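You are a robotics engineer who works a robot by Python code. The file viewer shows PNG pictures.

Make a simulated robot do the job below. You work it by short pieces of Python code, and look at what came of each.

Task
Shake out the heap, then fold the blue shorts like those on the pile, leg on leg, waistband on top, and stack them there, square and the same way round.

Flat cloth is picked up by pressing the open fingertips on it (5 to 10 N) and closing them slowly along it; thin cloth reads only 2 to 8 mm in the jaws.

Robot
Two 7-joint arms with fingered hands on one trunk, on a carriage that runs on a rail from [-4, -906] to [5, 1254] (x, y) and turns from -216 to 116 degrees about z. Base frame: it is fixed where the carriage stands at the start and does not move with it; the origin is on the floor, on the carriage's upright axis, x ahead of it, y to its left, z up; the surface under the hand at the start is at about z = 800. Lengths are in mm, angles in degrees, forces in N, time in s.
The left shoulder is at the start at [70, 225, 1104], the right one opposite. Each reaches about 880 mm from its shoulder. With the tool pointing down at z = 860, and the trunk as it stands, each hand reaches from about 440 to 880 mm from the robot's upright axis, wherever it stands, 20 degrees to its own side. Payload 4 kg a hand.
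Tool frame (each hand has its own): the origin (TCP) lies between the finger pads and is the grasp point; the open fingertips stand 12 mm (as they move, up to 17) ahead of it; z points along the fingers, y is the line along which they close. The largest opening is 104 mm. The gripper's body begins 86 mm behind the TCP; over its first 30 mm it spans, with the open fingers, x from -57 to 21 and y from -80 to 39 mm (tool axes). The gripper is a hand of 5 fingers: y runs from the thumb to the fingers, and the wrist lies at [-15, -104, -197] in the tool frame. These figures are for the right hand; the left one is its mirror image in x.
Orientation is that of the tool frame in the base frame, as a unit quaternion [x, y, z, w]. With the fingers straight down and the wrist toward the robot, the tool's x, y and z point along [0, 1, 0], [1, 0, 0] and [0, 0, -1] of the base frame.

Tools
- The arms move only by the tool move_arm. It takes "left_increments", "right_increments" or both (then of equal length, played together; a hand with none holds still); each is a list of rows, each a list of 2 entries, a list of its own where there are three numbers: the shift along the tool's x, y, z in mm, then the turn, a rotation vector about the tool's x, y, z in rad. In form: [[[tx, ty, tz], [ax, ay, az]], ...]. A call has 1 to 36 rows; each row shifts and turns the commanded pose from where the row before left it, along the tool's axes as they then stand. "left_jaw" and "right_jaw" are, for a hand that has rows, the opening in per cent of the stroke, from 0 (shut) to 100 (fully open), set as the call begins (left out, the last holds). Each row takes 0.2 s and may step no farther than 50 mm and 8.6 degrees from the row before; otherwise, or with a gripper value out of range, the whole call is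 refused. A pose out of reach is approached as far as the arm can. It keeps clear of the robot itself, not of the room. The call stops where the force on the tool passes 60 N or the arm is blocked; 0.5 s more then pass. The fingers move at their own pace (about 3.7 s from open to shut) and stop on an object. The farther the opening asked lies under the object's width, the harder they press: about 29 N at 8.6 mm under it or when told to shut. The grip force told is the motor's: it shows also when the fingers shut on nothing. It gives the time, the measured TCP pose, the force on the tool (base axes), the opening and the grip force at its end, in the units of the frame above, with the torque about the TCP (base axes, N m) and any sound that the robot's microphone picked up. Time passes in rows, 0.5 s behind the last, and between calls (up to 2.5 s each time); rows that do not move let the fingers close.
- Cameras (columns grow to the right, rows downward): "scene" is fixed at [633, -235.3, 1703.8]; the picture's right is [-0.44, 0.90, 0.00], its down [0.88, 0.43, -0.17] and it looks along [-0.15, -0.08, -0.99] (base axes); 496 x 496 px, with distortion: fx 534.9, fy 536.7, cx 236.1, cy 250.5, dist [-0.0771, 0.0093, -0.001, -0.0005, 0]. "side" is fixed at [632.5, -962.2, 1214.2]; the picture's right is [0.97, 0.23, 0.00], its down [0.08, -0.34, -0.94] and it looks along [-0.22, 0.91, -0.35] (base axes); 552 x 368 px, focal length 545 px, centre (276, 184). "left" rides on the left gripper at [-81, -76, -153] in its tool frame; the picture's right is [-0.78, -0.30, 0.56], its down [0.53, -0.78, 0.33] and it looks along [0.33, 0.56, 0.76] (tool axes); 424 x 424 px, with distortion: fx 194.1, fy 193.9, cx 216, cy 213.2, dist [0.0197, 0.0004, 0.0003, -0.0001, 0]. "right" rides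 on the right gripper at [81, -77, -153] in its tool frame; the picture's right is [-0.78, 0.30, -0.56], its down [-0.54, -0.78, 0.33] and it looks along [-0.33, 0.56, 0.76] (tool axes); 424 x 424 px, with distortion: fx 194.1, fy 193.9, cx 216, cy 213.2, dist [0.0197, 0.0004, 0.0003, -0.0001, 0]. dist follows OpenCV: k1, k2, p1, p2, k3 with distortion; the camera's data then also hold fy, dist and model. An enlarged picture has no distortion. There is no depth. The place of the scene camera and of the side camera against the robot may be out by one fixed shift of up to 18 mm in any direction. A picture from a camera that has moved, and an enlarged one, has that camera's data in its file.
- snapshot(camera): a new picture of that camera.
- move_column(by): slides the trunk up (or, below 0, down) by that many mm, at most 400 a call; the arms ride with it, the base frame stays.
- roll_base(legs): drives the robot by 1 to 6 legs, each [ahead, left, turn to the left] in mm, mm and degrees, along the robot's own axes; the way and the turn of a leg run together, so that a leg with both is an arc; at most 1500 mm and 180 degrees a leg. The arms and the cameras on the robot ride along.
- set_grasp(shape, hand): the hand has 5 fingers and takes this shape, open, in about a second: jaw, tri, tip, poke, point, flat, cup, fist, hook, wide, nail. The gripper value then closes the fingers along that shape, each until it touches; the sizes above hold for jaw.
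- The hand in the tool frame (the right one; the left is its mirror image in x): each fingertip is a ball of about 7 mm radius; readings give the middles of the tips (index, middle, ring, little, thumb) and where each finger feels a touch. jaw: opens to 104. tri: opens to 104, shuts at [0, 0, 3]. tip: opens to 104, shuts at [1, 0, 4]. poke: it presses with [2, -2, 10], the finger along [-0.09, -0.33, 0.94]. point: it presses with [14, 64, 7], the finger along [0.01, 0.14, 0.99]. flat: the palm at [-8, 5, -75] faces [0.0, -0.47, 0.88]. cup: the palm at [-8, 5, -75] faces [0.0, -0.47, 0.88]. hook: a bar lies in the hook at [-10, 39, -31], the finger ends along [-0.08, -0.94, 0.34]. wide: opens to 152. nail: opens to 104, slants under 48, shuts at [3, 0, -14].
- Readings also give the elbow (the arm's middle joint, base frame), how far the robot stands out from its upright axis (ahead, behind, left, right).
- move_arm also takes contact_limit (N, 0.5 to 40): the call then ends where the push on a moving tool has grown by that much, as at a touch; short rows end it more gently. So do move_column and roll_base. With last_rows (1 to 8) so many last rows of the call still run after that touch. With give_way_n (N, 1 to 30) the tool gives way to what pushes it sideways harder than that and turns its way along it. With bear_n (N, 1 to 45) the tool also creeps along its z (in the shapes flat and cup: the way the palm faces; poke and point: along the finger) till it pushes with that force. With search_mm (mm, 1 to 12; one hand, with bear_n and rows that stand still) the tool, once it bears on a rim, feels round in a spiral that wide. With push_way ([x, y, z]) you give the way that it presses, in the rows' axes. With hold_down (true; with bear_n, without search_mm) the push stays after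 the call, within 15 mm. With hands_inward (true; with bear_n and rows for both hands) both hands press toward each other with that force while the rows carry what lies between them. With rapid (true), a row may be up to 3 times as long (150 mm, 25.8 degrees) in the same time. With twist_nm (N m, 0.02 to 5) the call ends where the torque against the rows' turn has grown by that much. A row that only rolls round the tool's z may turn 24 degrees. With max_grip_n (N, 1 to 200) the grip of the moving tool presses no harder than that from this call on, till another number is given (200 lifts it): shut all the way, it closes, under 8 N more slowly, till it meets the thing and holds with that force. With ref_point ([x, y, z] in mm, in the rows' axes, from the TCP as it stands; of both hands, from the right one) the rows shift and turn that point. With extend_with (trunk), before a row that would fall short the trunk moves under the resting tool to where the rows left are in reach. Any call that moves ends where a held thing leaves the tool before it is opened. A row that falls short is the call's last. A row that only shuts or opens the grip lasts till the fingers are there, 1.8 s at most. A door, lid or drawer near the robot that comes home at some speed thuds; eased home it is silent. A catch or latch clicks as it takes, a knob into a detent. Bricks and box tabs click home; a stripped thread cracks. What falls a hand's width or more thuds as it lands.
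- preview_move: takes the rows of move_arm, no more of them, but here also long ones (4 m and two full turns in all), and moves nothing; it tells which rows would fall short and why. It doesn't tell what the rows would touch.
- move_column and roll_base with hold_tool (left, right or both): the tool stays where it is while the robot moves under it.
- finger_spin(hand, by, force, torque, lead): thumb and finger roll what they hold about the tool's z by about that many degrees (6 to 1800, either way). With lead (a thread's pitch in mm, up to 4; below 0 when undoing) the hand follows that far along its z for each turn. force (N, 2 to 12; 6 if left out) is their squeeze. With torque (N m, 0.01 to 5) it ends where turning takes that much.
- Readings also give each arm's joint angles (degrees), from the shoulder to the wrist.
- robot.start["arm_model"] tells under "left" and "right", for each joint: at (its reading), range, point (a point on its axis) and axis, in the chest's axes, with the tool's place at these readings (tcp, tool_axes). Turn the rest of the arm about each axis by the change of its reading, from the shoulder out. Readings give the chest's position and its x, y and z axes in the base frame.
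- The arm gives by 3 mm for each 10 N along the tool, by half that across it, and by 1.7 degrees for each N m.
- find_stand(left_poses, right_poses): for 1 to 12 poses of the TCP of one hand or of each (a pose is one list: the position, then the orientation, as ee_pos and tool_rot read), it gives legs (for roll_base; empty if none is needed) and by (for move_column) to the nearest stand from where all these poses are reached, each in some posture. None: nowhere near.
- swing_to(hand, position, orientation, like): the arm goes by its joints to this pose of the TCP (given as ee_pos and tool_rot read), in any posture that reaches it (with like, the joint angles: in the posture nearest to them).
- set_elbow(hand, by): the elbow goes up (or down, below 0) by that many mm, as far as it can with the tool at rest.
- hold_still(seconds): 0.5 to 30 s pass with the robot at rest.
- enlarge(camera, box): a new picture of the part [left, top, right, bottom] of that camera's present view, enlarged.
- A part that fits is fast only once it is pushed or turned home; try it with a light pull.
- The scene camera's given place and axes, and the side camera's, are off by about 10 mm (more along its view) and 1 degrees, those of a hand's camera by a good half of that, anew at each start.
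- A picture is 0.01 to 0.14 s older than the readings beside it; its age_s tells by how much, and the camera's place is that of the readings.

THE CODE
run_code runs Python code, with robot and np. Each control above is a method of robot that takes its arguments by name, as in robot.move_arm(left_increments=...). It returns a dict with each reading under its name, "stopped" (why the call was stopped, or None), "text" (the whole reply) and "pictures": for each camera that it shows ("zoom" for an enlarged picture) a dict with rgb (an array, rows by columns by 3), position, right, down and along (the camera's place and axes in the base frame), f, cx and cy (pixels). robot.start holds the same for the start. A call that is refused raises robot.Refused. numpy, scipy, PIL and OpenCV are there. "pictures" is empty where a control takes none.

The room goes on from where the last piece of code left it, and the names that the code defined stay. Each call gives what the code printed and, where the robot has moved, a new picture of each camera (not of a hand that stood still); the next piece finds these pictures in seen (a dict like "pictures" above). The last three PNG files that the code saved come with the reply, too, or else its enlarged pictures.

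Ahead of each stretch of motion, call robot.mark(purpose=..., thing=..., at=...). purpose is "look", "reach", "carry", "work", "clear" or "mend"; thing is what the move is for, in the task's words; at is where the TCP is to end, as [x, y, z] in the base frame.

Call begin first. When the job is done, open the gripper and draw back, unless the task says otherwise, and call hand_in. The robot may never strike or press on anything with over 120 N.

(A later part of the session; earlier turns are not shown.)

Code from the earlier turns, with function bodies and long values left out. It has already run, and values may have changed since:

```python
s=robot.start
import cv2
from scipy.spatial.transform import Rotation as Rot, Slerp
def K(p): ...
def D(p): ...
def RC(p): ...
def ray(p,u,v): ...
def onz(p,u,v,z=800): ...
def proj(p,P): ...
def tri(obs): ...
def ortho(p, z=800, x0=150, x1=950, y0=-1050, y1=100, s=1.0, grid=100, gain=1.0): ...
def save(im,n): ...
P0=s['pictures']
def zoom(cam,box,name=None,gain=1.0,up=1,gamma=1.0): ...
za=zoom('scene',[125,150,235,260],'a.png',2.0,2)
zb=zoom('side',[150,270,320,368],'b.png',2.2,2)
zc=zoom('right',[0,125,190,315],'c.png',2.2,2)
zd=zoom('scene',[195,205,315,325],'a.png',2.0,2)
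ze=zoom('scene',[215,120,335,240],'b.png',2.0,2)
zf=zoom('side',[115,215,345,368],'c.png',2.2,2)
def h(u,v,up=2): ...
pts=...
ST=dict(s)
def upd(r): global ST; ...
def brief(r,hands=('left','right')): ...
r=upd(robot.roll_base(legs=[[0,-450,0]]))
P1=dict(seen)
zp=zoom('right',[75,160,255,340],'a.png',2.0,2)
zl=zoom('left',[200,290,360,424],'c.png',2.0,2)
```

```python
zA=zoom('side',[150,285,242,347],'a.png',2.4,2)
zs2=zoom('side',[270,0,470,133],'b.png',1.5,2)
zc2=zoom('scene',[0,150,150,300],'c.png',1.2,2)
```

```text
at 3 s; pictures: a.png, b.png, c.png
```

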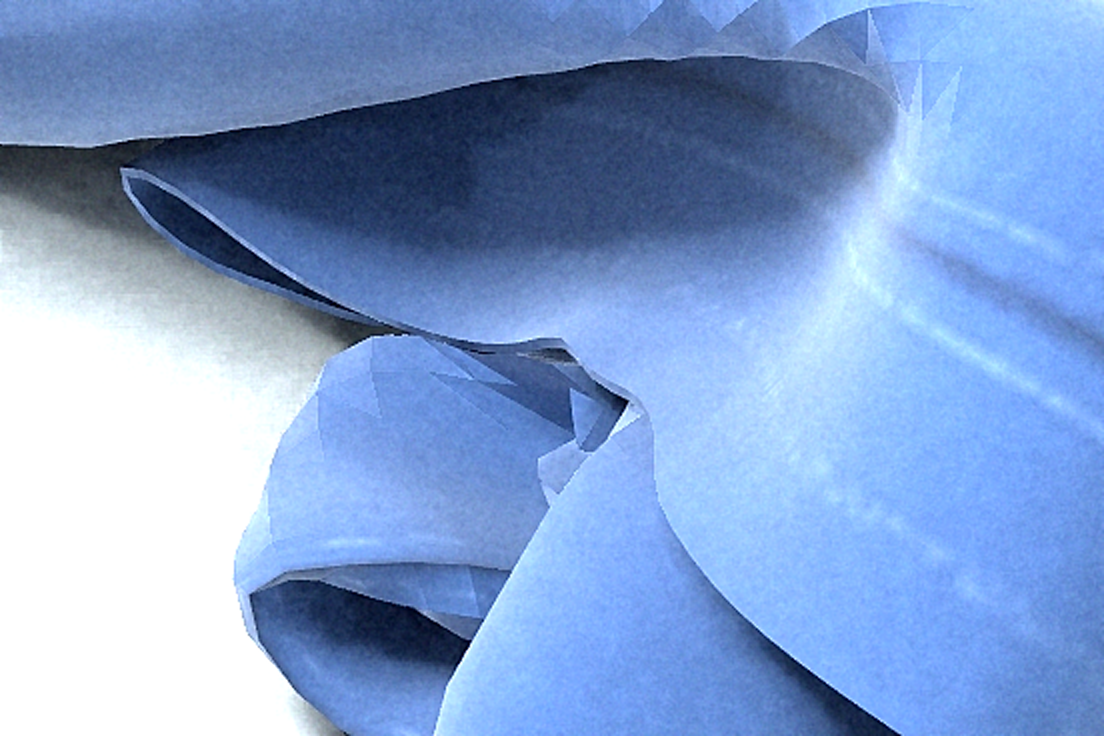

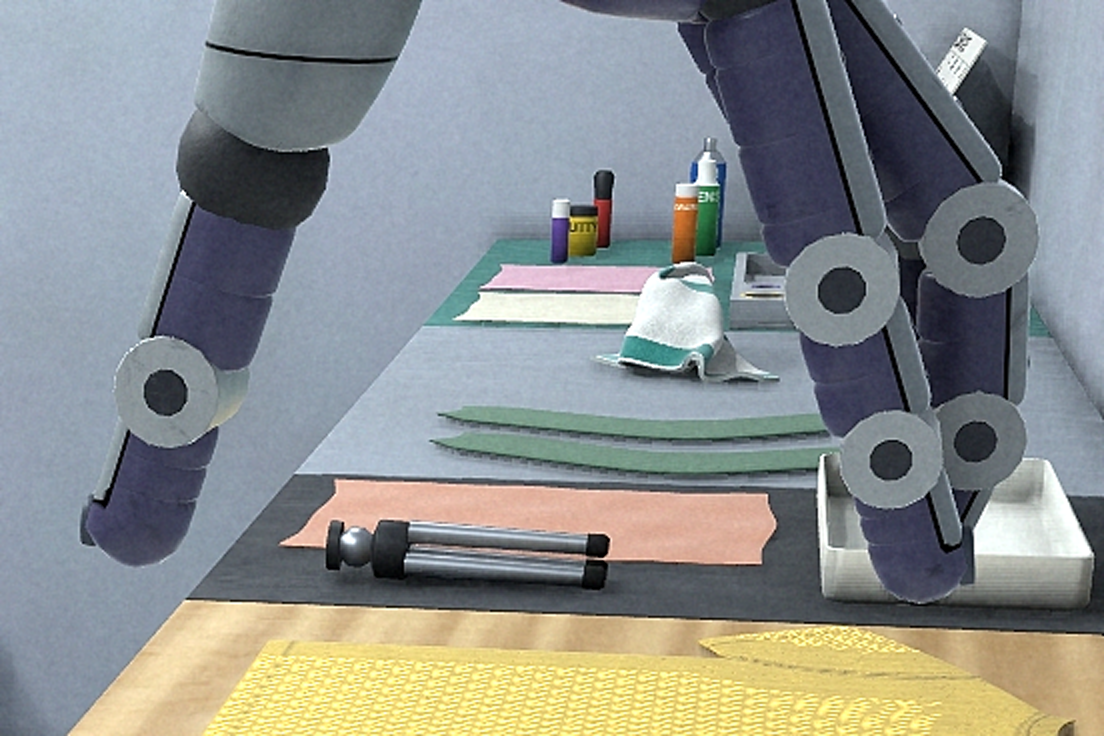

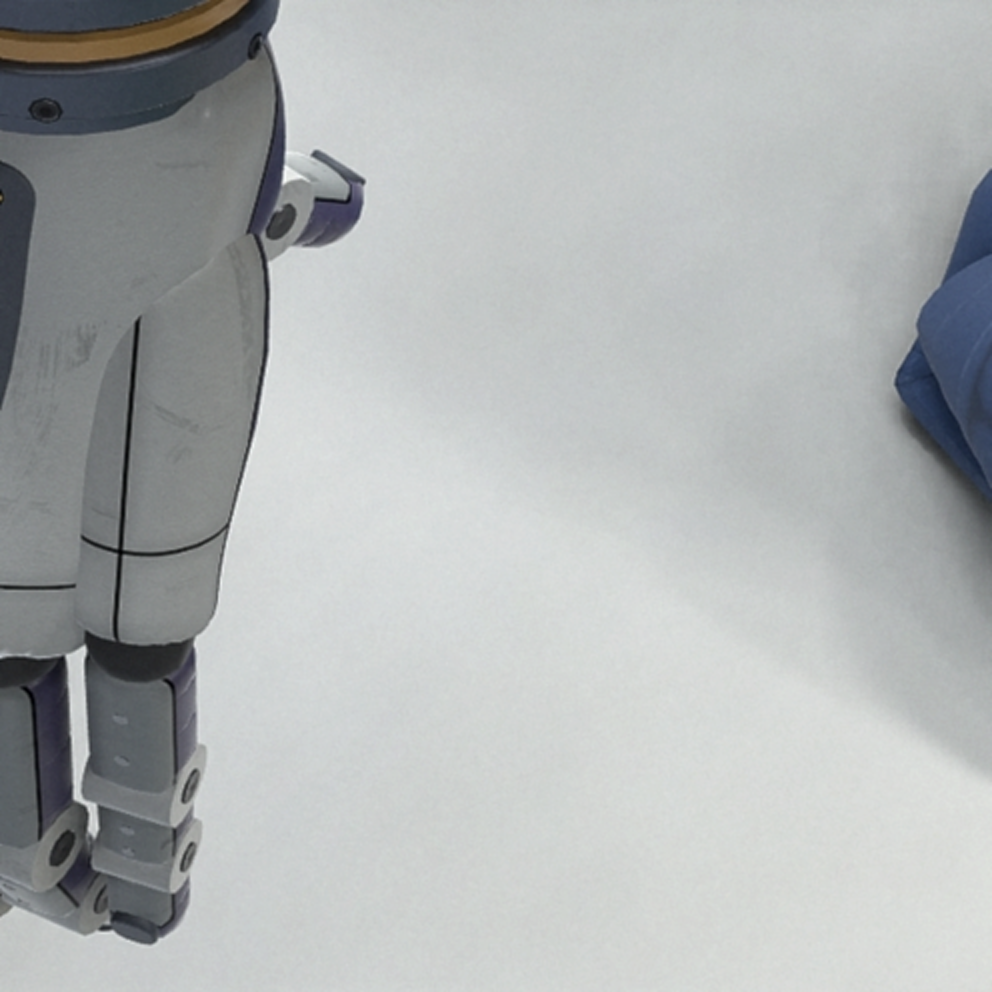

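```python
from scipy.optimize import least_squares
def TR(st,hd): return np.array(st[hd+'_ee_pos'],float),Rot.from_quat(st[hd+'_tool_rot'])
def tips(st,hd):
    p,R=TR(st,hd); return p+R.apply(np.array(st[hd+'_fingertips']))
CAL={c:np.zeros(6) for c in('scene','side','left','right')}
def cor(p,cam,c=None):
    c=CAL[cam] if c is None else c
    q=dict(p); M=RC(p)
    if cam in('scene','side'): B=np.eye(3)
    else: B=p['_B']
    q['position']=np.array(p['position'])+B@c[:3]
    Rr=Rot.from_rotvec(B@np.radians(c[3:])).as_matrix()
    M2=M@Rr.T; q['right'],q['down'],q['along']=M2; return q
def tag(p,st,hd): p['_B']=TR(st,hd)[1].as_matrix(); return p
S1=dict(ST)
tag(zc,s,'right');tag(P0['right'],s,'right');tag(P0['left'],s,'left');tag(zl,S1,'left');tag(zp,S1,'right');tag(P1['left'],S1,'left');tag(P1['right'],S1,'right')
tl=tips(S1,'left'); tr_=tips(S1,'right'); tr0=tips(s,'right'); tl0=tips(s,'left')
KN=[(tl[4],'side',zs2,h(140,518)),(tl[0],'side',zs2,h(915,552)),(tl[4],'scene',zc2,h(330,210)),(tl[3],'scene',zc2,h(155,905)),
(tl[4],'left',zl,h(255,262)),(tr_[4],'right',zp,h(535,728)),(tr_[0],'right',zp,h(695,200)),
(tr0[4],'side',P0['side'],(77,160)),(tr0[0],'scene',P0['scene'],(128.5,129)),(tl0[4],'scene',P0['scene'],(411,356))]
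UN={'foldtop':[('scene',za,h(125,435)),('side',zf,h(580,665)),('right',zc,h(757,450)),('left',zl,h(660,435))],
'T':[('scene',za,h(205,545)),('side',zf,h(660,492)),('left',zl,h(545,428))],
'hem':[('scene',za,h(490,130)),('side',zf,h(265,570)),('right',zc,h(598,600)),('left',zl,h(745,795))],
'legcorner':[('scene',zd,h(435,840)),('side',zf,h(1048,262)),('right',zc,h(362,53)),('left',zl,h(62,378))],
'near':[('scene',ze,h(400,100)),('side',zf,h(36,345)),('right',zc,h(70,803))],
'foldlow':[('scene',za,h(95,515)),('left',zl,h(655,380))],
'tc':[('scene',P0['scene'],(428.5,179.5)),('side',P0['side'],(172,208))],
'tf':[('right',P0['right'],(101,15)),('left',P0['left'],(241,178))]}
def fit():
    names=list(UN); cams=list(CAL)
    x0=np.r_[np.zeros(24),np.concatenate([tri([(p,*uv) for c,p,uv in UN[n]])[0] for n in names]),800]
    def res(x):
        C={c:x[6*i:6*i+6] for i,c in enumerate(cams)}; out=[]
        def rr(X,c,p,uv,w):
            q=cor(p,c,C[c]); d=ray(q,*uv); v=X-q['position']; return (v-d*(v@d))/w
        for X,c,p,uv in KN: out+=list(rr(X,c,p,uv,1.5))
        for i,n in enumerate(names):
            X=x[24+3*i:27+3*i]
            for c,p,uv in UN[n]: out+=list(rr(X,c,p,uv,2))
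            if n in('tc','tf'): out.append((X[2]-x[-1])/1)
        for c in cams:
            k=1 if c in('scene','side') else .55
            out+=list(C[c][:3]/(10*k))+list(C[c][3:]/(0.8*k))
        out.append((x[-1]-800)/5)
        return np.array(out)
    o=least_squares(res,x0,loss='soft_l1')
    for i,c in enumerate(cams): CAL[c]=o.x[6*i:6*i+6]; print(c,CAL[c].round(2))
    for i,n in enumerate(names): print(n,*[np.round(x,1) for x in tri([(cor(p,c),*uv) for c,p,uv in UN[n]])])
    for X,c,p,uv in KN:
        q=cor(p,c); d=ray(q,*uv); v=X-q['position']; print(c,(v-d*(v@d)).round(1))
    print('table',o.x[-1])
fit()
for z in (805,815,825,835): print('A',z,onz(cor(zA,'side'),*h(125,172),z).round(),onz(cor(zA,'side'),*h(400,328),z).round(),onz(cor(zA,'side'),*h(645,410),z).round())
```

```text
scene [-4.31 -1.86 -1.4  -0.13 -0.27 -0.39]
side [15.87 -8.76 -1.32 -0.17  0.69 -0.94]
left [ 7.39  3.76 -2.03  0.81 -0.19 -0.  ]
right [-2.3  -1.49 -5.63 -0.3   0.5   0.03]
foldtop [ 489.1 -491.1  828.1] [3.  2.  2.  0.7]
T [ 502.8 -462.6  855.6] [0.6 0.5 0.7]
hem [ 399.9 -461.   817.8] [0.9 1.2 0.6 0.6]
legcorner [ 569.8 -248.7  807.6] [0.7 0.3 1.3 0.6]
near [ 279.5 -355.1  806.2] [0.3 0.2 0.3]
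foldlow [ 501.2 -494.6  814.4] [0.6 0.6]
tc [229.5 -55.4 799.7] [0.2 0.2]
tf [945.  -54.2 797.5] [0.4 0.4]
side [-0.  -0.  -0.1]
side [ 0.6 -0.2 -0.6]
scene [ 0.7 -0.8  0.3]
scene [-1.6  0.5 -0.3]
left [1.1 0.8 0.5]
right [ 0.6 -0.1  0.1]
right [-0.4 -0.2 -0.2]
side [-0.7 -0.2  0.7]
scene [-0.7  0.1  0.1]
scene [ 0.4  0.1 -0. ]
table 799.2832046775877
A 805 [ 346. -375.  805.] [ 389. -398.  805.] [ 422. -408.  805.]
A 815 [ 354. -389.  815.] [ 396. -412.  815.] [ 427. -421.  815.]
A 825 [ 361. -404.  825.] [ 402. -426.  825.] [ 433. -435.  825.]
A 835 [ 368. -419.  835.] [ 408. -440.  835.] [ 438. -449.  835.]
at 3 s; pictures: none, as the robot has not moved
```

```python
AM=s['arm_model']
def fk(hd,q,full=False):
    m=AM[hd]; R=np.eye(3); t=np.zeros(3); P=[];A=[]
    for i in range(7):
        a=np.array(m['axis'][i]);a=a/np.linalg.norm(a);p=np.array(m['point'][i])
        P.append(R@p+t);A.append(R@a)
        Ri=cv2.Rodrigues(a*np.radians(q[i]-m['at'][i]))[0]
        t=R@(p-Ri@p)+t; R=R@Ri
    pos=R@np.array(m['tcp'])+t; Rt=R@np.array(m['tool_axes']).T
    return (pos,Rt,np.array(P),np.array(A)) if full else (pos,Rt)
def chest(st=None):
    st=st or ST; return np.array(st['chest position'],float),np.array(st['chest axes'],float).T
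def ik(hd,p,R,q0=None,ch=None,it=80):
    c,C=ch or chest(); pt=C.T@(np.array(p)-c); Rt=C.T@R.as_matrix()
    rg=np.array(AM[hd]['range']); mid=rg.mean(1); half=(rg[:,1]-rg[:,0])/2
    q=np.array(q0 if q0 is not None else ST[hd+'_joint angles'],float)
    for k in range(it):
        pos,Rm,P,A=fk(hd,q,True)
        e=np.r_[(pt-pos)/300,cv2.Rodrigues(Rt@Rm.T)[0].ravel()]
        J=np.r_[np.cross(A,pos-P).T/300,A.T]
        u=(q-mid)/half
        W=np.diag(np.clip(1.02-np.abs(u)**6,0.02,1))
        Ji=W@J.T@np.linalg.inv(J@W@J.T+1e-4*np.eye(6))
        dq=Ji@e
        if k<it-15: dq+=(np.eye(7)-Ji@J)@(-0.15*u**5)
        dq*=min(1,0.3/ (np.abs(dq).max()+1e-9))
        q=np.clip(q+np.degrees(dq),rg[:,0],rg[:,1])
    pos,Rm,P,A=fk(hd,q,True)
    return q,np.linalg.norm(pt-pos),np.degrees(np.linalg.norm(cv2.Rodrigues(Rt@Rm.T)[0])),np.min(half-np.abs(q-mid)),C@P[3]+c
R0=Rot.from_matrix(np.array([[0,1,0],[1,0,0],[0,0,-1.]]).T)
def ori(yaw=0,pitch=0,roll=0):
    # pitch>0: fingers swing toward tool +y (forward); roll>0: fingers swing toward tool +x (left at yaw 0)
    return Rot.from_euler('z',yaw,degrees=True)*Rot.from_euler('x',roll,degrees=True)*Rot.from_euler('y',-pitch,degrees=True)*R0
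def chk(hd,p,R,dz=0,q0=None,ch=None):
    c,C=ch or chest(); q,ep,er,mg,el=ik(hd,p,R,q0,(c+[0,0,dz],C))
    print(hd,np.round(p),'dz',dz,'q',q.round(),'err %.0f %.0f margin %.0f'%(ep,er,mg),'elbow',el.round()); return q
from scipy.interpolate import PchipInterpolator
def dense(hd,wps,start=None,m=40,smooth=True):
    p0,r0=start or TR(ST,hd); Ps=np.array([p0]+[np.array(w[0],float) for w in wps]); Rs=Rot.concatenate([r0]+[w[1] for w in wps])
    n=len(wps); u=np.linspace(0,n,n*m+1)
    P=PchipInterpolator(np.arange(n+1),Ps)(u) if (smooth and n>1) else np.array([np.interp(u,np.arange(n+1),Ps[:,i]) for i in range(3)]).T
    return u,P,Slerp(np.arange(n+1),Rs)
def plan(step=40,ang=7,ease=True,smooth=True,n=None,start=None,**W):
    DD={hd:dense(hd,w,(start or {}).get(hd),smooth=smooth) for hd,w in W.items()}
    cost=0
    for hd,(u,P,Sl) in DD.items():
        Rr=Sl(u); c=np.maximum(np.linalg.norm(np.diff(P,axis=0),axis=1)/step,np.degrees((Rr[:-1].inv()*Rr[1:]).magnitude())/ang)
        cost=np.maximum(cost,c)
    cum=np.r_[0,np.cumsum(cost+1e-9)]; N=n or int(np.ceil(cum[-1]))+(1 if ease and cum[-1]>2 else 0); N=max(N,1)
    w=np.ones(N)
    if ease and N>3: w[0]=w[-1]=0.5
    tt=np.r_[0,np.cumsum(w)]/w.sum()*cum[-1]; out={}; poses={}
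    for hd,(u,P,Sl) in DD.items():
        uu=np.clip(np.interp(tt,cum,u),0,u[-1]); pp=np.array([np.interp(uu,u,P[:,i]) for i in range(3)]).T; rr=Sl(uu)
        out[hd+'_increments']=torows(pp,rr); poses[hd]=(pp,rr)
    global LASTP; LASTP=poses
    return out
def torows(pp,rr): return [[rr[i].inv().apply(pp[i+1]-pp[i]).round(3).tolist(),(rr[i].inv()*rr[i+1]).as_rotvec().round(5).tolist()] for i in range(len(pp)-1)]
Z=[[0,0,0],[0,0,0]]
def go(rows,show=True,**kw):
    r=upd(robot.move_arm(**rows,**kw))
    if show: brief(r,[k.split('_')[0] for k in rows])
    return r
def pv(rows): print(len(list(rows.values())[0]),'rows:',robot.preview_move(**rows)['text'])
print(fk('right',ST['right_joint angles'])[0]+chest()[0])
print(ori(0,30,0).apply([0,0,1]),ori(0,0,30).apply([0,0,1]))
for dz in (0,100,200):
    chk('right',[460,-455,838],ori(54),dz)
    chk('right',[520,-480,1330],ori(0,40),dz)
    chk('right',[380,-640,815],ori(0,0),dz)
    chk('right',[380,-640,815],ori(0,30),dz)
    chk('right',[780,-640,1250],ori(0,40),dz)
    chk('left',[820,-170,815],ori(0,0),dz)
    chk('left',[820,-730,815],ori(-30,0),dz)
```

```text
[ 383.7740355  -941.01158182 1044.743282  ]
[ 0.5        0.        -0.8660254] [ 0.         0.5       -0.8660254]
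right [ 460 -455  838] dz 0 q [ 59.  34. -68. 119.  54. -71.  24.] err 0 0 margin 25 elbow [ 324. -848.  959.]
right [ 520 -480 1330] dz 0 q [-38. 147.  90. 106.  65. -86.  80.] err 57 7 margin 0 elbow [ 253. -843. 1336.]
right [ 380 -640  815] dz 0 q [ 42.  61. -64. 144.  27. -90.  76.] err 20 3 margin 0 elbow [ 196. -964.  977.]
right [ 380 -640  815] dz 0 q [ 16.  64. -70. 144. -32. -81.  85.] err 47 6 margin 0 elbow [ 124. -971.  945.]
right [ 780 -640 1250] dz 0 q [-62. 147.  84.  73.  53. -50.  56.] err 0 0 margin 0 elbow [ 331. -844. 1241.]
left [ 820 -170  815] dz 0 q [ 78.  13. -62.  17.  62. -49.   2.] err 0 0 margin 15 elbow [ 397. -164. 1045.]
left [ 820 -730  815] dz 0 q [ 75. -23. -88.   3.  70. -43.  13.] err 228 12 margin 0 elbow [ 363. -375. 1026.]
right [ 460 -455  838] dz 100 q [ 41.  31. -63. 112.  42. -66.  14.] err 0 0 margin 32 elbow [ 273. -833.  982.]
right [ 520 -480 1330] dz 100 q [-49. 147.  90. 120.  54. -91.  91.] err 40 5 margin 0 elbow [ 295. -842. 1397.]
right [ 380 -640  815] dz 100 q [ 20.  57. -60. 136.   9. -79.  72.] err 0 0 margin 8 elbow [ 149. -950. 1019.]
right [ 380 -640  815] dz 100 q [ 10.  58. -74. 134. -45. -73.  95.] err 0 0 margin 10 elbow [ 109. -955. 1014.]
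right [ 780 -640 1250] dz 100 q [-59. 145.  64.  83.  41. -42.  81.] err 0 0 margin 2 elbow [ 322. -854. 1345.]
left [ 820 -170  815] dz 100 q [ 72.  15. -90.  19.  84. -35.   7.] err 27 0 margin 17 elbow [ 384. -156. 1102.]
left [ 820 -730  815] dz 100 q [  70.  -17. -115.   19.   87.  -34.   25.] err 235 9 margin 6 elbow [ 365. -338. 1085.]
right [ 460 -455  838] dz 200 q [ 31.  28. -63. 101.  36. -54.   7.] err 0 0 margin 43 elbow [ 237. -818. 1044.]
right [ 520 -480 1330] dz 200 q [-66. 147.  90. 129.  38. -99.  97.] err 44 5 margin 0 elbow [ 340. -842. 1426.]
right [ 380 -640  815] dz 200 q [ 16.  52. -67. 121.  -3. -66.  77.] err 0 0 margin 23 elbow [ 137. -933. 1093.]
right [ 380 -640  815] dz 200 q [  5.  51. -74. 115. -55. -66. 106.] err 0 0 margin 29 elbow [  97. -927. 1076.]
right [ 780 -640 1250] dz 200 q [-66. 145.  58.  87.  24. -43.  98.] err 0 0 margin 0 elbow [ 336. -857. 1411.]
left [ 820 -170  815] dz 200 q [ 62.  14. -98.  17.  95. -25.   5.] err 91 3 margin 15 elbow [ 361. -162. 1144.]
left [ 820 -730  815] dz 200 q [  56.  -22. -121.    4.  109.  -31.    4.] err 288 14 margin 1 elbow [ 318. -367. 1123.]
at 3 s; pictures: none, as the robot has not moved
```

```python
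c0,C0=chest()
seeds=[[45,60,-50,110,40,-70,40],[80,30,-60,90,60,-80,40],[60,10,-30,110,20,-60,10],[110,10,-70,80,70,-90,50]]
def best(hd,p,R,ch,seeds=seeds):
    b=None
    for q0 in seeds:
        r=ik(hd,p,R,q0,ch,it=50); sc=r[3] if (r[1]<3 and r[2]<1) else -r[1]-5*r[2]
        if b is None or sc>b[0]: b=(sc,r[0],r[4])
    return b
ch0=(np.array([0,0,0.]),np.eye(3))
for pitch in (0,40,80):
    print('pitch',pitch,'(rows: z rel. to shoulder; columns x=380..830)')
    for z in (200,100,0,-100,-200,-300,-400,-500):
        print(z,[int(best('right',[x,-180,z],ori(0,pitch),ch0,seeds[:2])[0]) for x in (380,450,530,630,730,830)])
```

```text
pitch 0 (rows: z rel. to shoulder; columns x=380..830)
200 [11, 14, 18, 20, -26, -138]
100 [16, 19, 23, 25, 27, -70]
0 [8, 18, 26, 29, 31, -30]
-100 [-26, 9, 25, 32, 36, 5]
-200 [-73, 6, 22, 37, 43, 19]
-300 [-24, 10, 25, 43, 51, -4]
-400 [9, 19, 33, 53, 47, -35]
-500 [24, 33, 47, 54, 38, -110]
pitch 40 (rows: z rel. to shoulder; columns x=380..830)
200 [11, 17, 27, 33, 43, 39]
100 [-58, 2, 13, 31, 45, 46]
0 [-236, -104, 4, 23, 45, 50]
-100 [-393, -159, 2, 21, 43, 51]
-200 [-216, -77, 7, 25, 47, 48]
-300 [0, 6, 17, 34, 56, 43]
-400 [17, 23, 32, 48, 48, 30]
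-500 [38, 43, 52, 49, 36, -73]
pitch 80 (rows: z rel. to shoulder; columns x=380..830)
200 [-176, -62, 7, 25, 46, 44]
100 [-427, -177, 1, 20, 42, 44]
0 [-303, -145, 2, 22, 43, 40]
-100 [-100, -7, 11, 28, 49, 41]
-200 [8, 14, 24, 40, 48, 29]
-300 [27, 32, 41, 42, 31, 1]
-400 [29, 34, 35, 27, 10, -115]
-500 [20, 24, 18, -8, -90, -168]
at 3 s; pictures: none, as the robot has not moved
```

```python
def T3(*o):
    X,e=tri([(cor(p,c),*uv) for c,p,uv in o]); print(X.round(),e); return X
T3(('scene',za,h(330,400)),('side',zb,h(490,322)),('left',zl,h(532,622)),('right',zc,h(640,428)))
T3(('scene',za,h(250,440)),('side',zb,h(570,372)),('left',zl,h(572,560)),('right',zc,h(712,420)))
T3(('scene',za,h(250,325)),('side',zb,h(415,540)),('left',zl,h(668,590)),('right',zc,h(690,498)))
T3(('scene',za,h(400,640)),('side',zb,h(690,240)),('left',zl,h(410,500)),('right',zc,h(580,332)))
save(ortho(cor(za,'scene'),z=845,x0=380,x1=560,y0=-530,y1=-350,s=5,grid=20,gain=2),'a.png')
save(ortho(cor(zc,'right'),z=845,x0=380,x1=560,y0=-530,y1=-350,s=5,grid=20,gain=2),'b.png')
save(ortho(cor(zl,'left'),z=845,x0=380,x1=560,y0=-530,y1=-350,s=5,grid=20,gain=2),'c.png')
```

```text
[ 463. -442.  858.] [12.9, 3.1, 8.5, 7.2]
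[ 479. -459.  860.] [5.2, 5.9, 8.9, 2.3]
[ 456. -474.  831.] [6.2, 3.6, 4.9, 3.5]
[ 494. -409.  853.] [16.5, 2.8, 1.2, 15.7]
at 3 s; pictures: a.png, b.png, c.png
```

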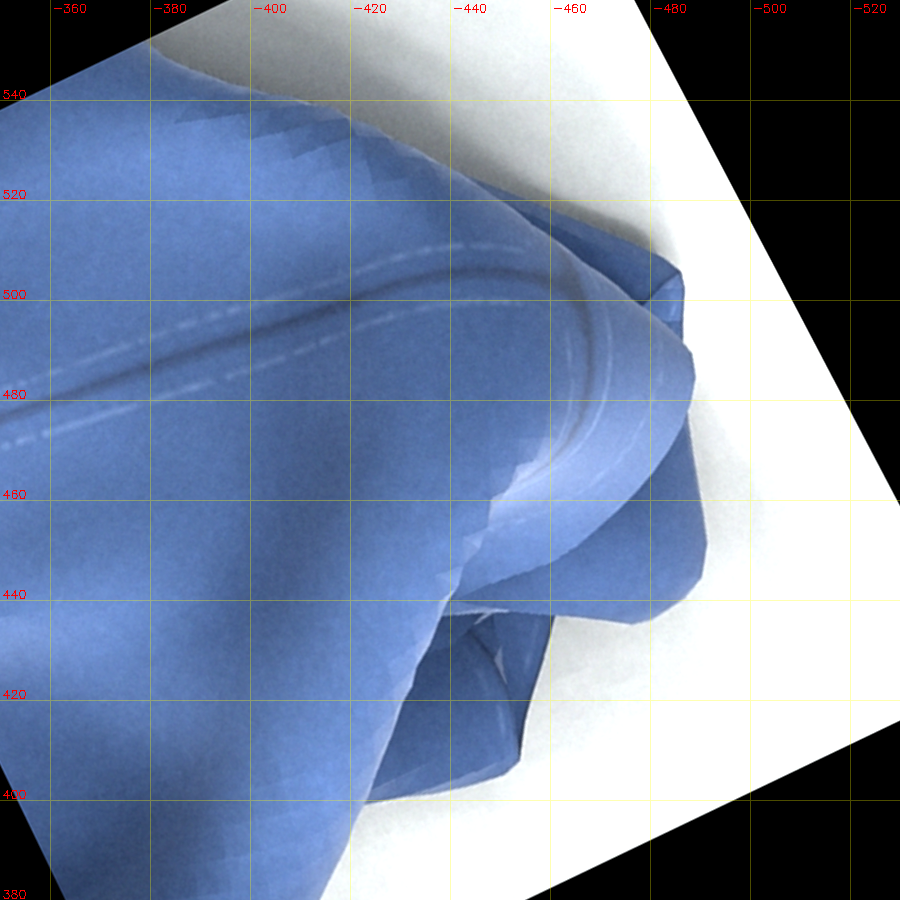

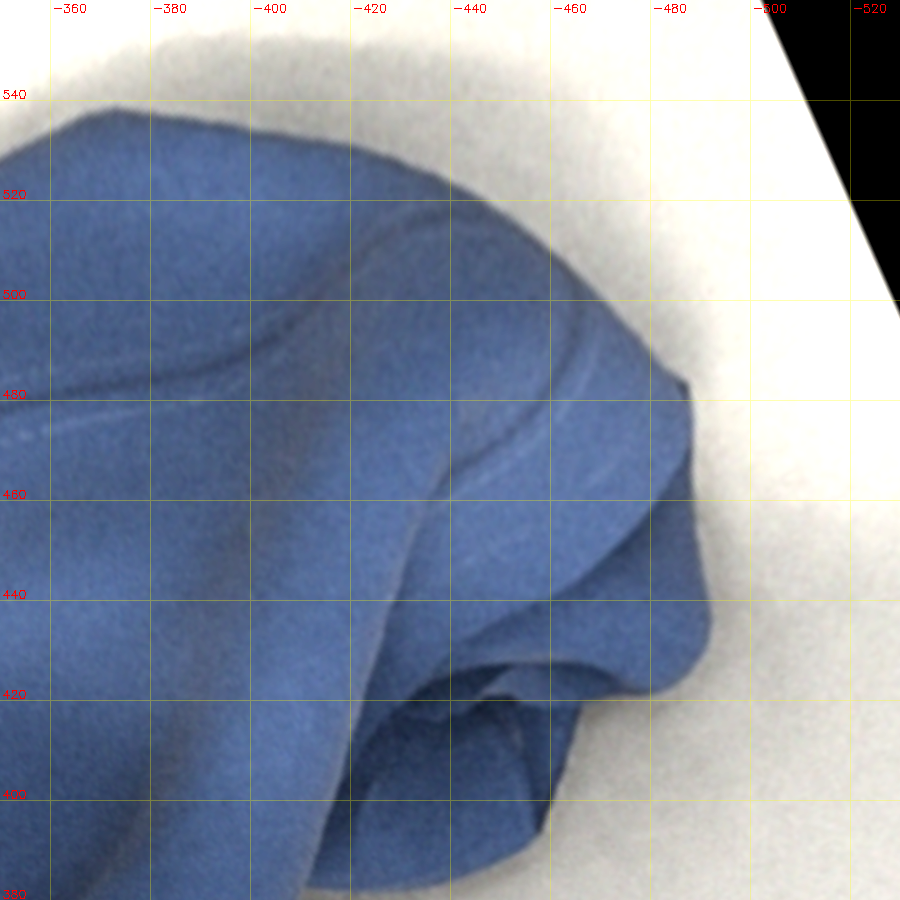

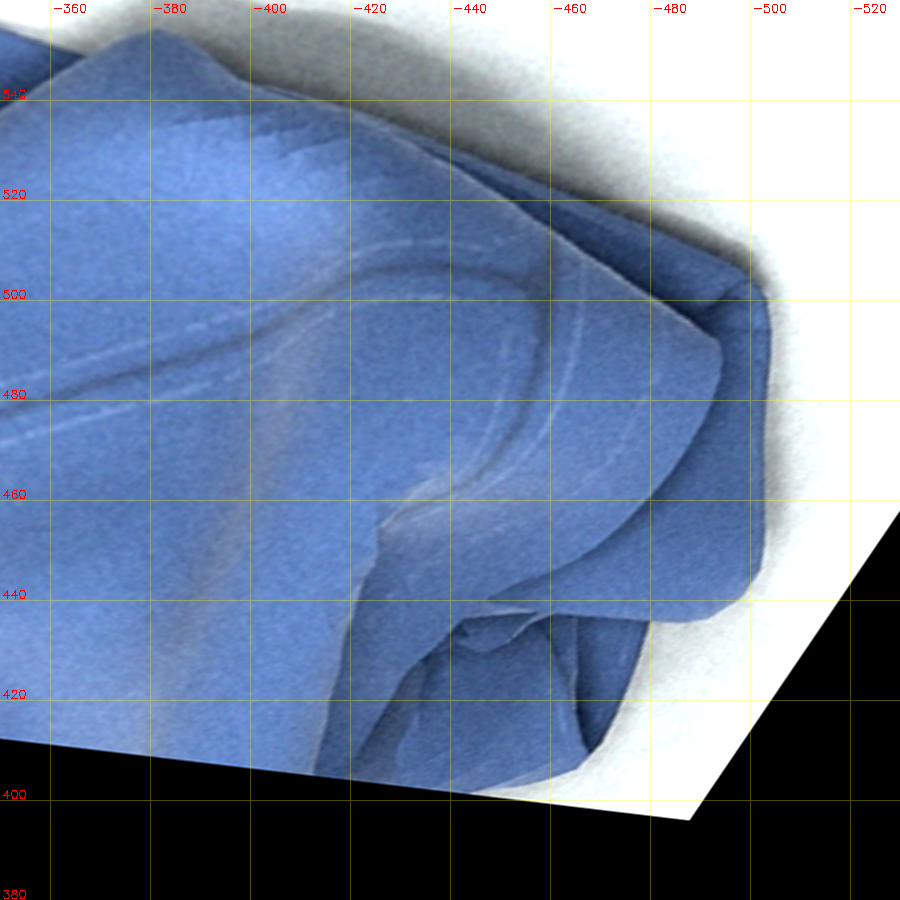

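```python
Rg=ori(58)
rows=plan(right=[([440,-640,1000],ori(30)),([462,-441,915],Rg)],left=[([600,-320,1110],ori(-5,0,-10)),([580,-130,1070],ori(-10,0,-25))])
pv(rows)
robot.mark(purpose='reach',thing='heap (waistband of the blue shorts)',at=[462,-441,845])
r=go(rows,right_jaw=75)
```

```text
15 rows: every row is in reach
left fingertips at the last pose, as now bent (base frame): [[636.0, -146.0, 1069.0], [640.0, -132.0, 1061.0], [644.0, -115.0, 1058.0], [645.0, -93.0, 1069.0], [522.0, -120.0, 1068.0]]
right fingertips at the last pose, as now bent (base frame): [[488.0, -389.0, 912.0], [503.0, -397.0, 911.0], [518.0, -406.0, 915.0], [529.0, -416.0, 934.0], [431.0, -491.0, 913.0]]
t 7.3 stopped: None
  right [462.7, -441.2, 914.6] [0.274, 0.962, -0.003, 0.0] F [0.2, -0.5, -0.3] gap 78.0 gf 0.0 q [62.1, 27.3, -57.0, 117.3, 62.3, -82.7, 18.9]
  left [580.1, -129.9, 1069.9] [0.748, 0.628, -0.166, 0.139] F [0.3, 0.4, -0.3] gap 103.7 gf 0.1 q [74.6, 62.1, -43.9, 90.2, 93.3, -80.0, 23.5]
   left joints allow a turn about the tool's z of [90.0, -140.0]
   right joints allow a turn about the tool's z of [170.0, -190.0]
at 7 s; pictures: scene, right, left, side
```

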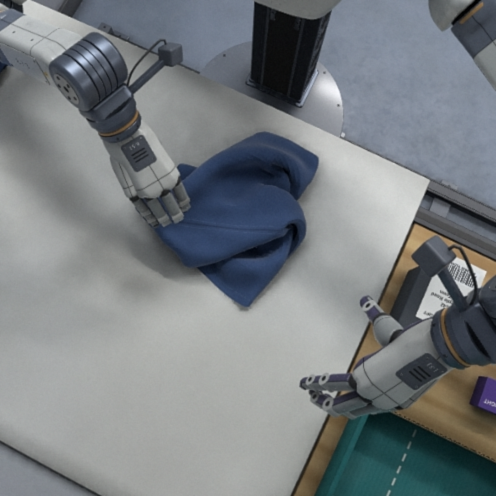

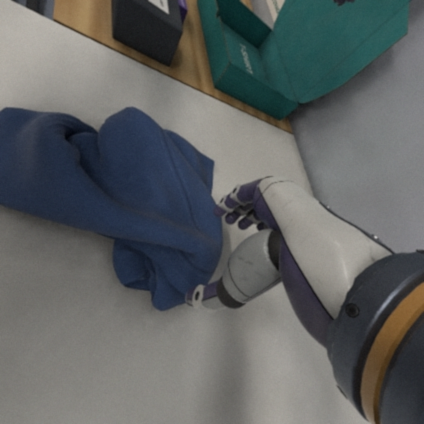

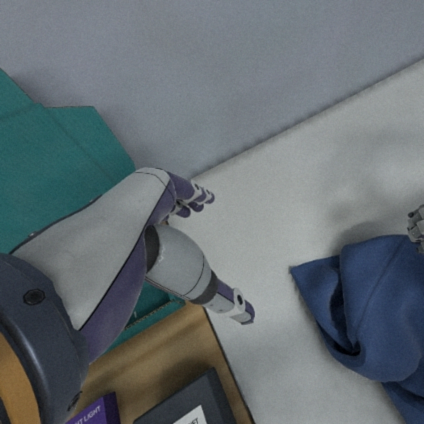

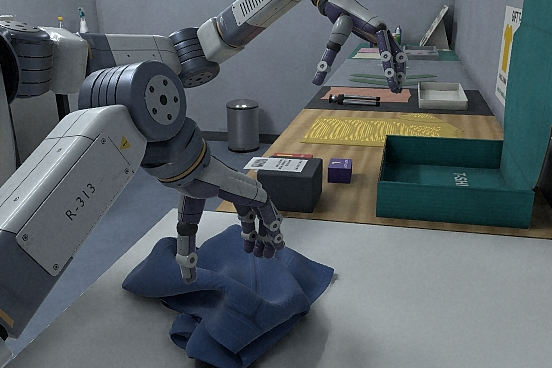

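```python
zr=tag(zoom('right',[90,200,230,340],'a.png',2.6,2),ST,'right')
print(ST['right_elbow'],ST['chest position'])
```

```text
[349.0, -815.0, 970.0] [-1.8, -450.3, 1105.4]
at 7 s; pictures: a.png
```

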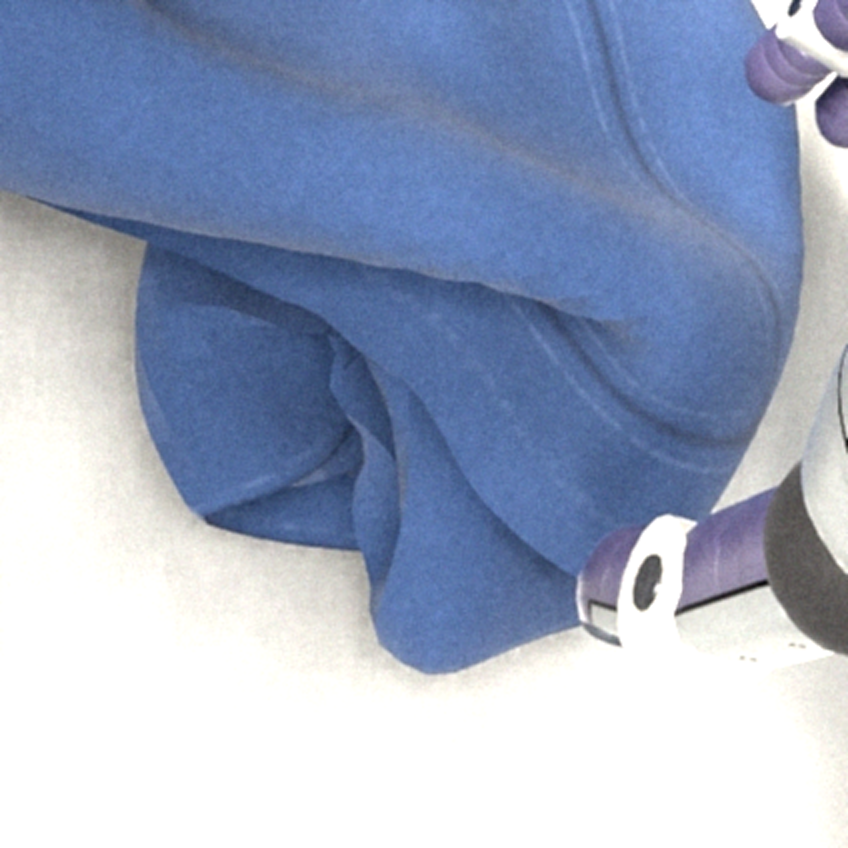

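```python
rows=plan(step=20,right=[([463,-443,842],Rg)])
r=go(rows)
robot.mark(purpose='reach',thing='heap (waistband of the blue shorts)',at=[463,-443,842])
r=go({'right_increments':[Z]*10},right_jaw=0)
print(r['text'])
```

```text
t 8.6 stopped: None
  right [463.1, -442.5, 842.3] [0.279, 0.96, 0.004, -0.001] F [-0.4, 0.1, 0.6] gap 78.0 gf 0.0 q [53.7, 29.7, -60.8, 116.6, 54.5, -74.7, 16.3]
   right joints allow a turn about the tool's z of [140.0, -190.0]
t 14.0 stopped: None
  right [463.1, -442.5, 842.6] [0.279, 0.96, 0.004, 0.0] F [0.1, 0.5, 0.6] gap 0.0 gf 28.6 q [53.7, 29.7, -60.8, 116.7, 54.5, -74.8, 16.4]
   left_mean force [0.44, 0.44, -0.15]
   right_mean force [-0.02, 0.44, 0.57]
   right joints allow a turn about the tool's z of [140.0, -190.0]
time: 14.0
left_ee_pos: [580.0, -129.4, 1069.7]
left_tool_rot: [0.747, 0.628, -0.166, 0.139]
left_force: [0.5, 0.4, -0.1]
left_mean force: [0.44, 0.44, -0.15]
left_torque: [-0.06, 0.05, -0.06]
left_finger_gap: 103.7
left_gripper_force: 0.1
left_shape: jaw
left_fingertips: [[-6.0, 58.3, 2.8], [11.5, 59.8, 3.6], [27.3, 59.8, 0.0], [42.7, 56.5, -19.0], [0.5, -59.1, 1.9]]
left_joint angles: [74.7, 62.1, -43.9, 90.2, 93.3, -80.1, 23.5]
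left_elbow: [235.0, 70.0, 1074.0]
right_ee_pos: [463.1, -442.5, 842.6]
right_tool_rot: [0.279, 0.96, 0.004, 0.0]
right_force: [0.1, 0.5, 0.6]
right_mean force: [-0.02, 0.44, 0.57]
right_torque: [-0.01, 0.0, -0.01]
right_finger_gap: 0.0
right_gripper_force: 28.6
right_shape: jaw
right_fingertips: [[6.7, 0.6, 3.1], [-10.9, -0.7, 4.7], [-26.6, -0.4, 1.1], [-42.1, 2.4, -12.3], [0.9, -13.7, 1.3]]
right_joint angles: [53.7, 29.7, -60.8, 116.7, 54.5, -74.8, 16.4]
right_elbow: [321.0, -827.0, 933.0]
right joints allow a turn about the tool's z of: [140.0, -190.0]
trunk travel left (down, up): [-599.0, 341.0]
robot x, y, heading: [1.1, -452.9, 0.3]
stands out: [660.0, 230.0, 1920.0, 680.0]
chest position: [-1.8, -450.0, 1105.4]
chest axes: [[1.0, 0.0047, 0.0], [-0.0047, 1.0, -0.0001], [0.0, 0.0001, 1.0]]
at 14 s; pictures: scene, right, side
```

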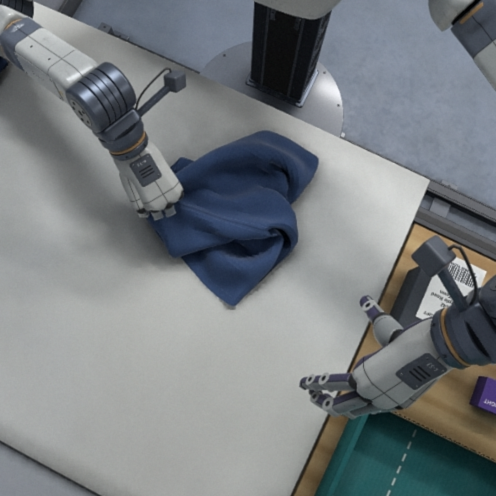

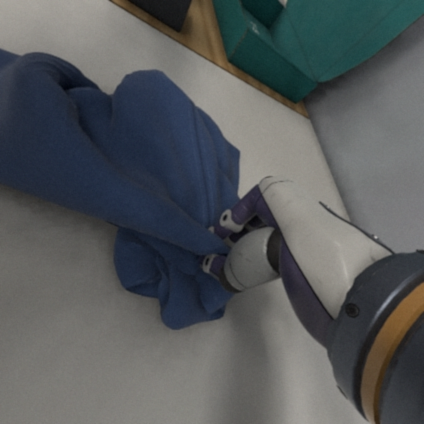

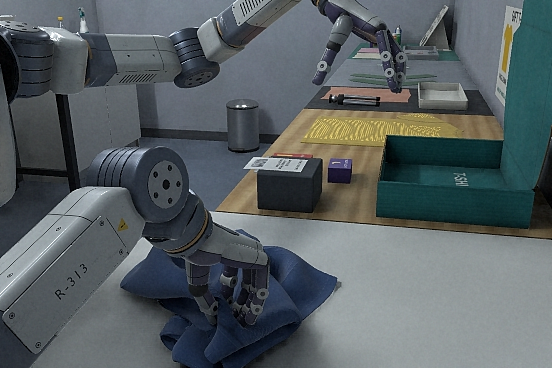

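```python
robot.mark(purpose='work',thing='heap (lift it to shake it out)',at=[463,-443,1012])
r=upd(robot.move_column(by=170)); brief(r)
```

```text
t 17.7 stopped: None
  left [581.3, -129.4, 1238.3] [0.747, 0.628, -0.166, 0.139] F [0.6, 0.3, -0.1] gap 103.7 gf 0.2 q [75.1, 62.2, -44.6, 90.1, 93.5, -79.8, 23.5]
  right [463.7, -442.2, 1011.6] [0.279, 0.96, 0.004, 0.0] F [0.0, 0.2, -1.4] gap 0.0 gf 28.7 q [54.2, 29.8, -61.2, 116.6, 54.6, -74.5, 16.7]
at 18 s; pictures: scene, right, left, side
```

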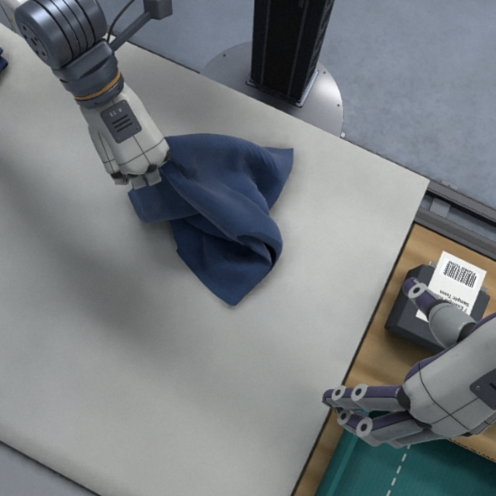

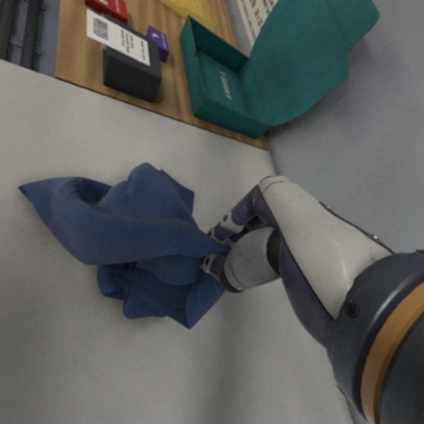

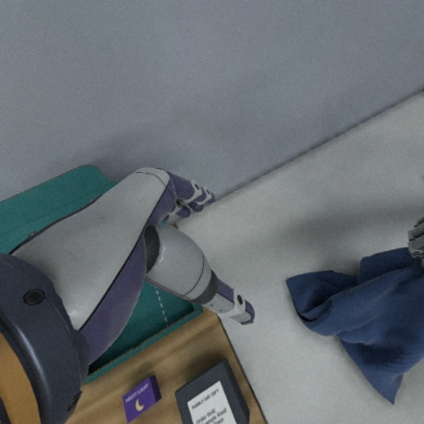

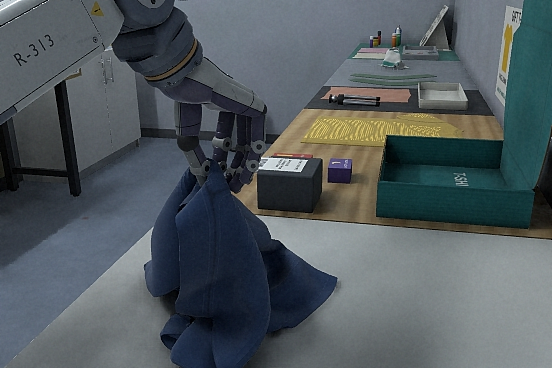

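```python
rows=plan(step=35,right=[([500,-430,1170],ori(45)),([560,-420,1340],ori(25))])
pv(rows)
robot.mark(purpose='work',thing='heap (lift it to shake it out)',at=[560,-420,1340])
r=go(rows)
```

```text
11 rows: every row is in reach
right fingertips at the last pose, as now bent (base frame): [[558.0, -413.0, 1337.0], [563.0, -429.0, 1337.0], [571.0, -443.0, 1341.0], [579.0, -456.0, 1353.0], [546.0, -424.0, 1339.0]]
t 21.2 stopped: None
  right [559.5, -419.1, 1340.4] [0.536, 0.844, -0.002, 0.001] F [0.5, 0.7, -2.7] gap 0.0 gf 28.5 q [102.7, 12.5, -59.6, 83.2, 71.6, -98.2, 41.5]
   right joints allow a turn about the tool's z of [90.0, -100.0]
at 21 s; pictures: scene, right, side
```

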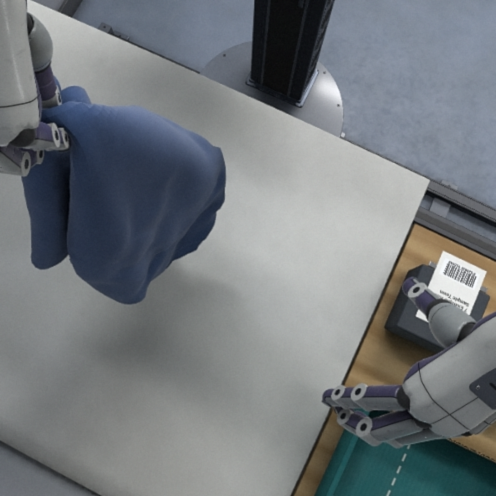

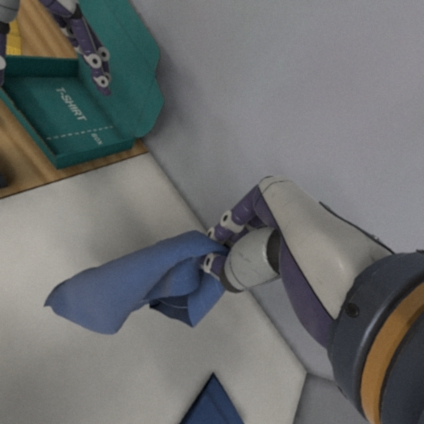

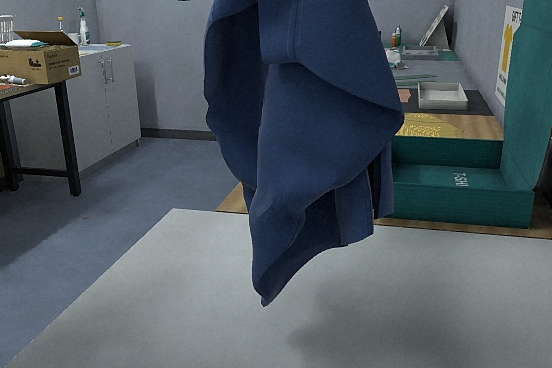

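```python
z1=zoom('side',[170,0,440,180],'a.png',2.4,2)
z2=tag(zoom('right',[40,190,240,390],'b.png',2.0,2),ST,'right')
pl=robot.snapshot(camera='left')['pictures']; print(pl.keys())
pl=tag(list(pl.values())[0],ST,'left'); save(cv2.resize(pl['rgb'],None,fx=2,fy=2),'c.png')
```

```text
dict_keys(['left'])
at 26 s; pictures: a.png, b.png, c.png
```

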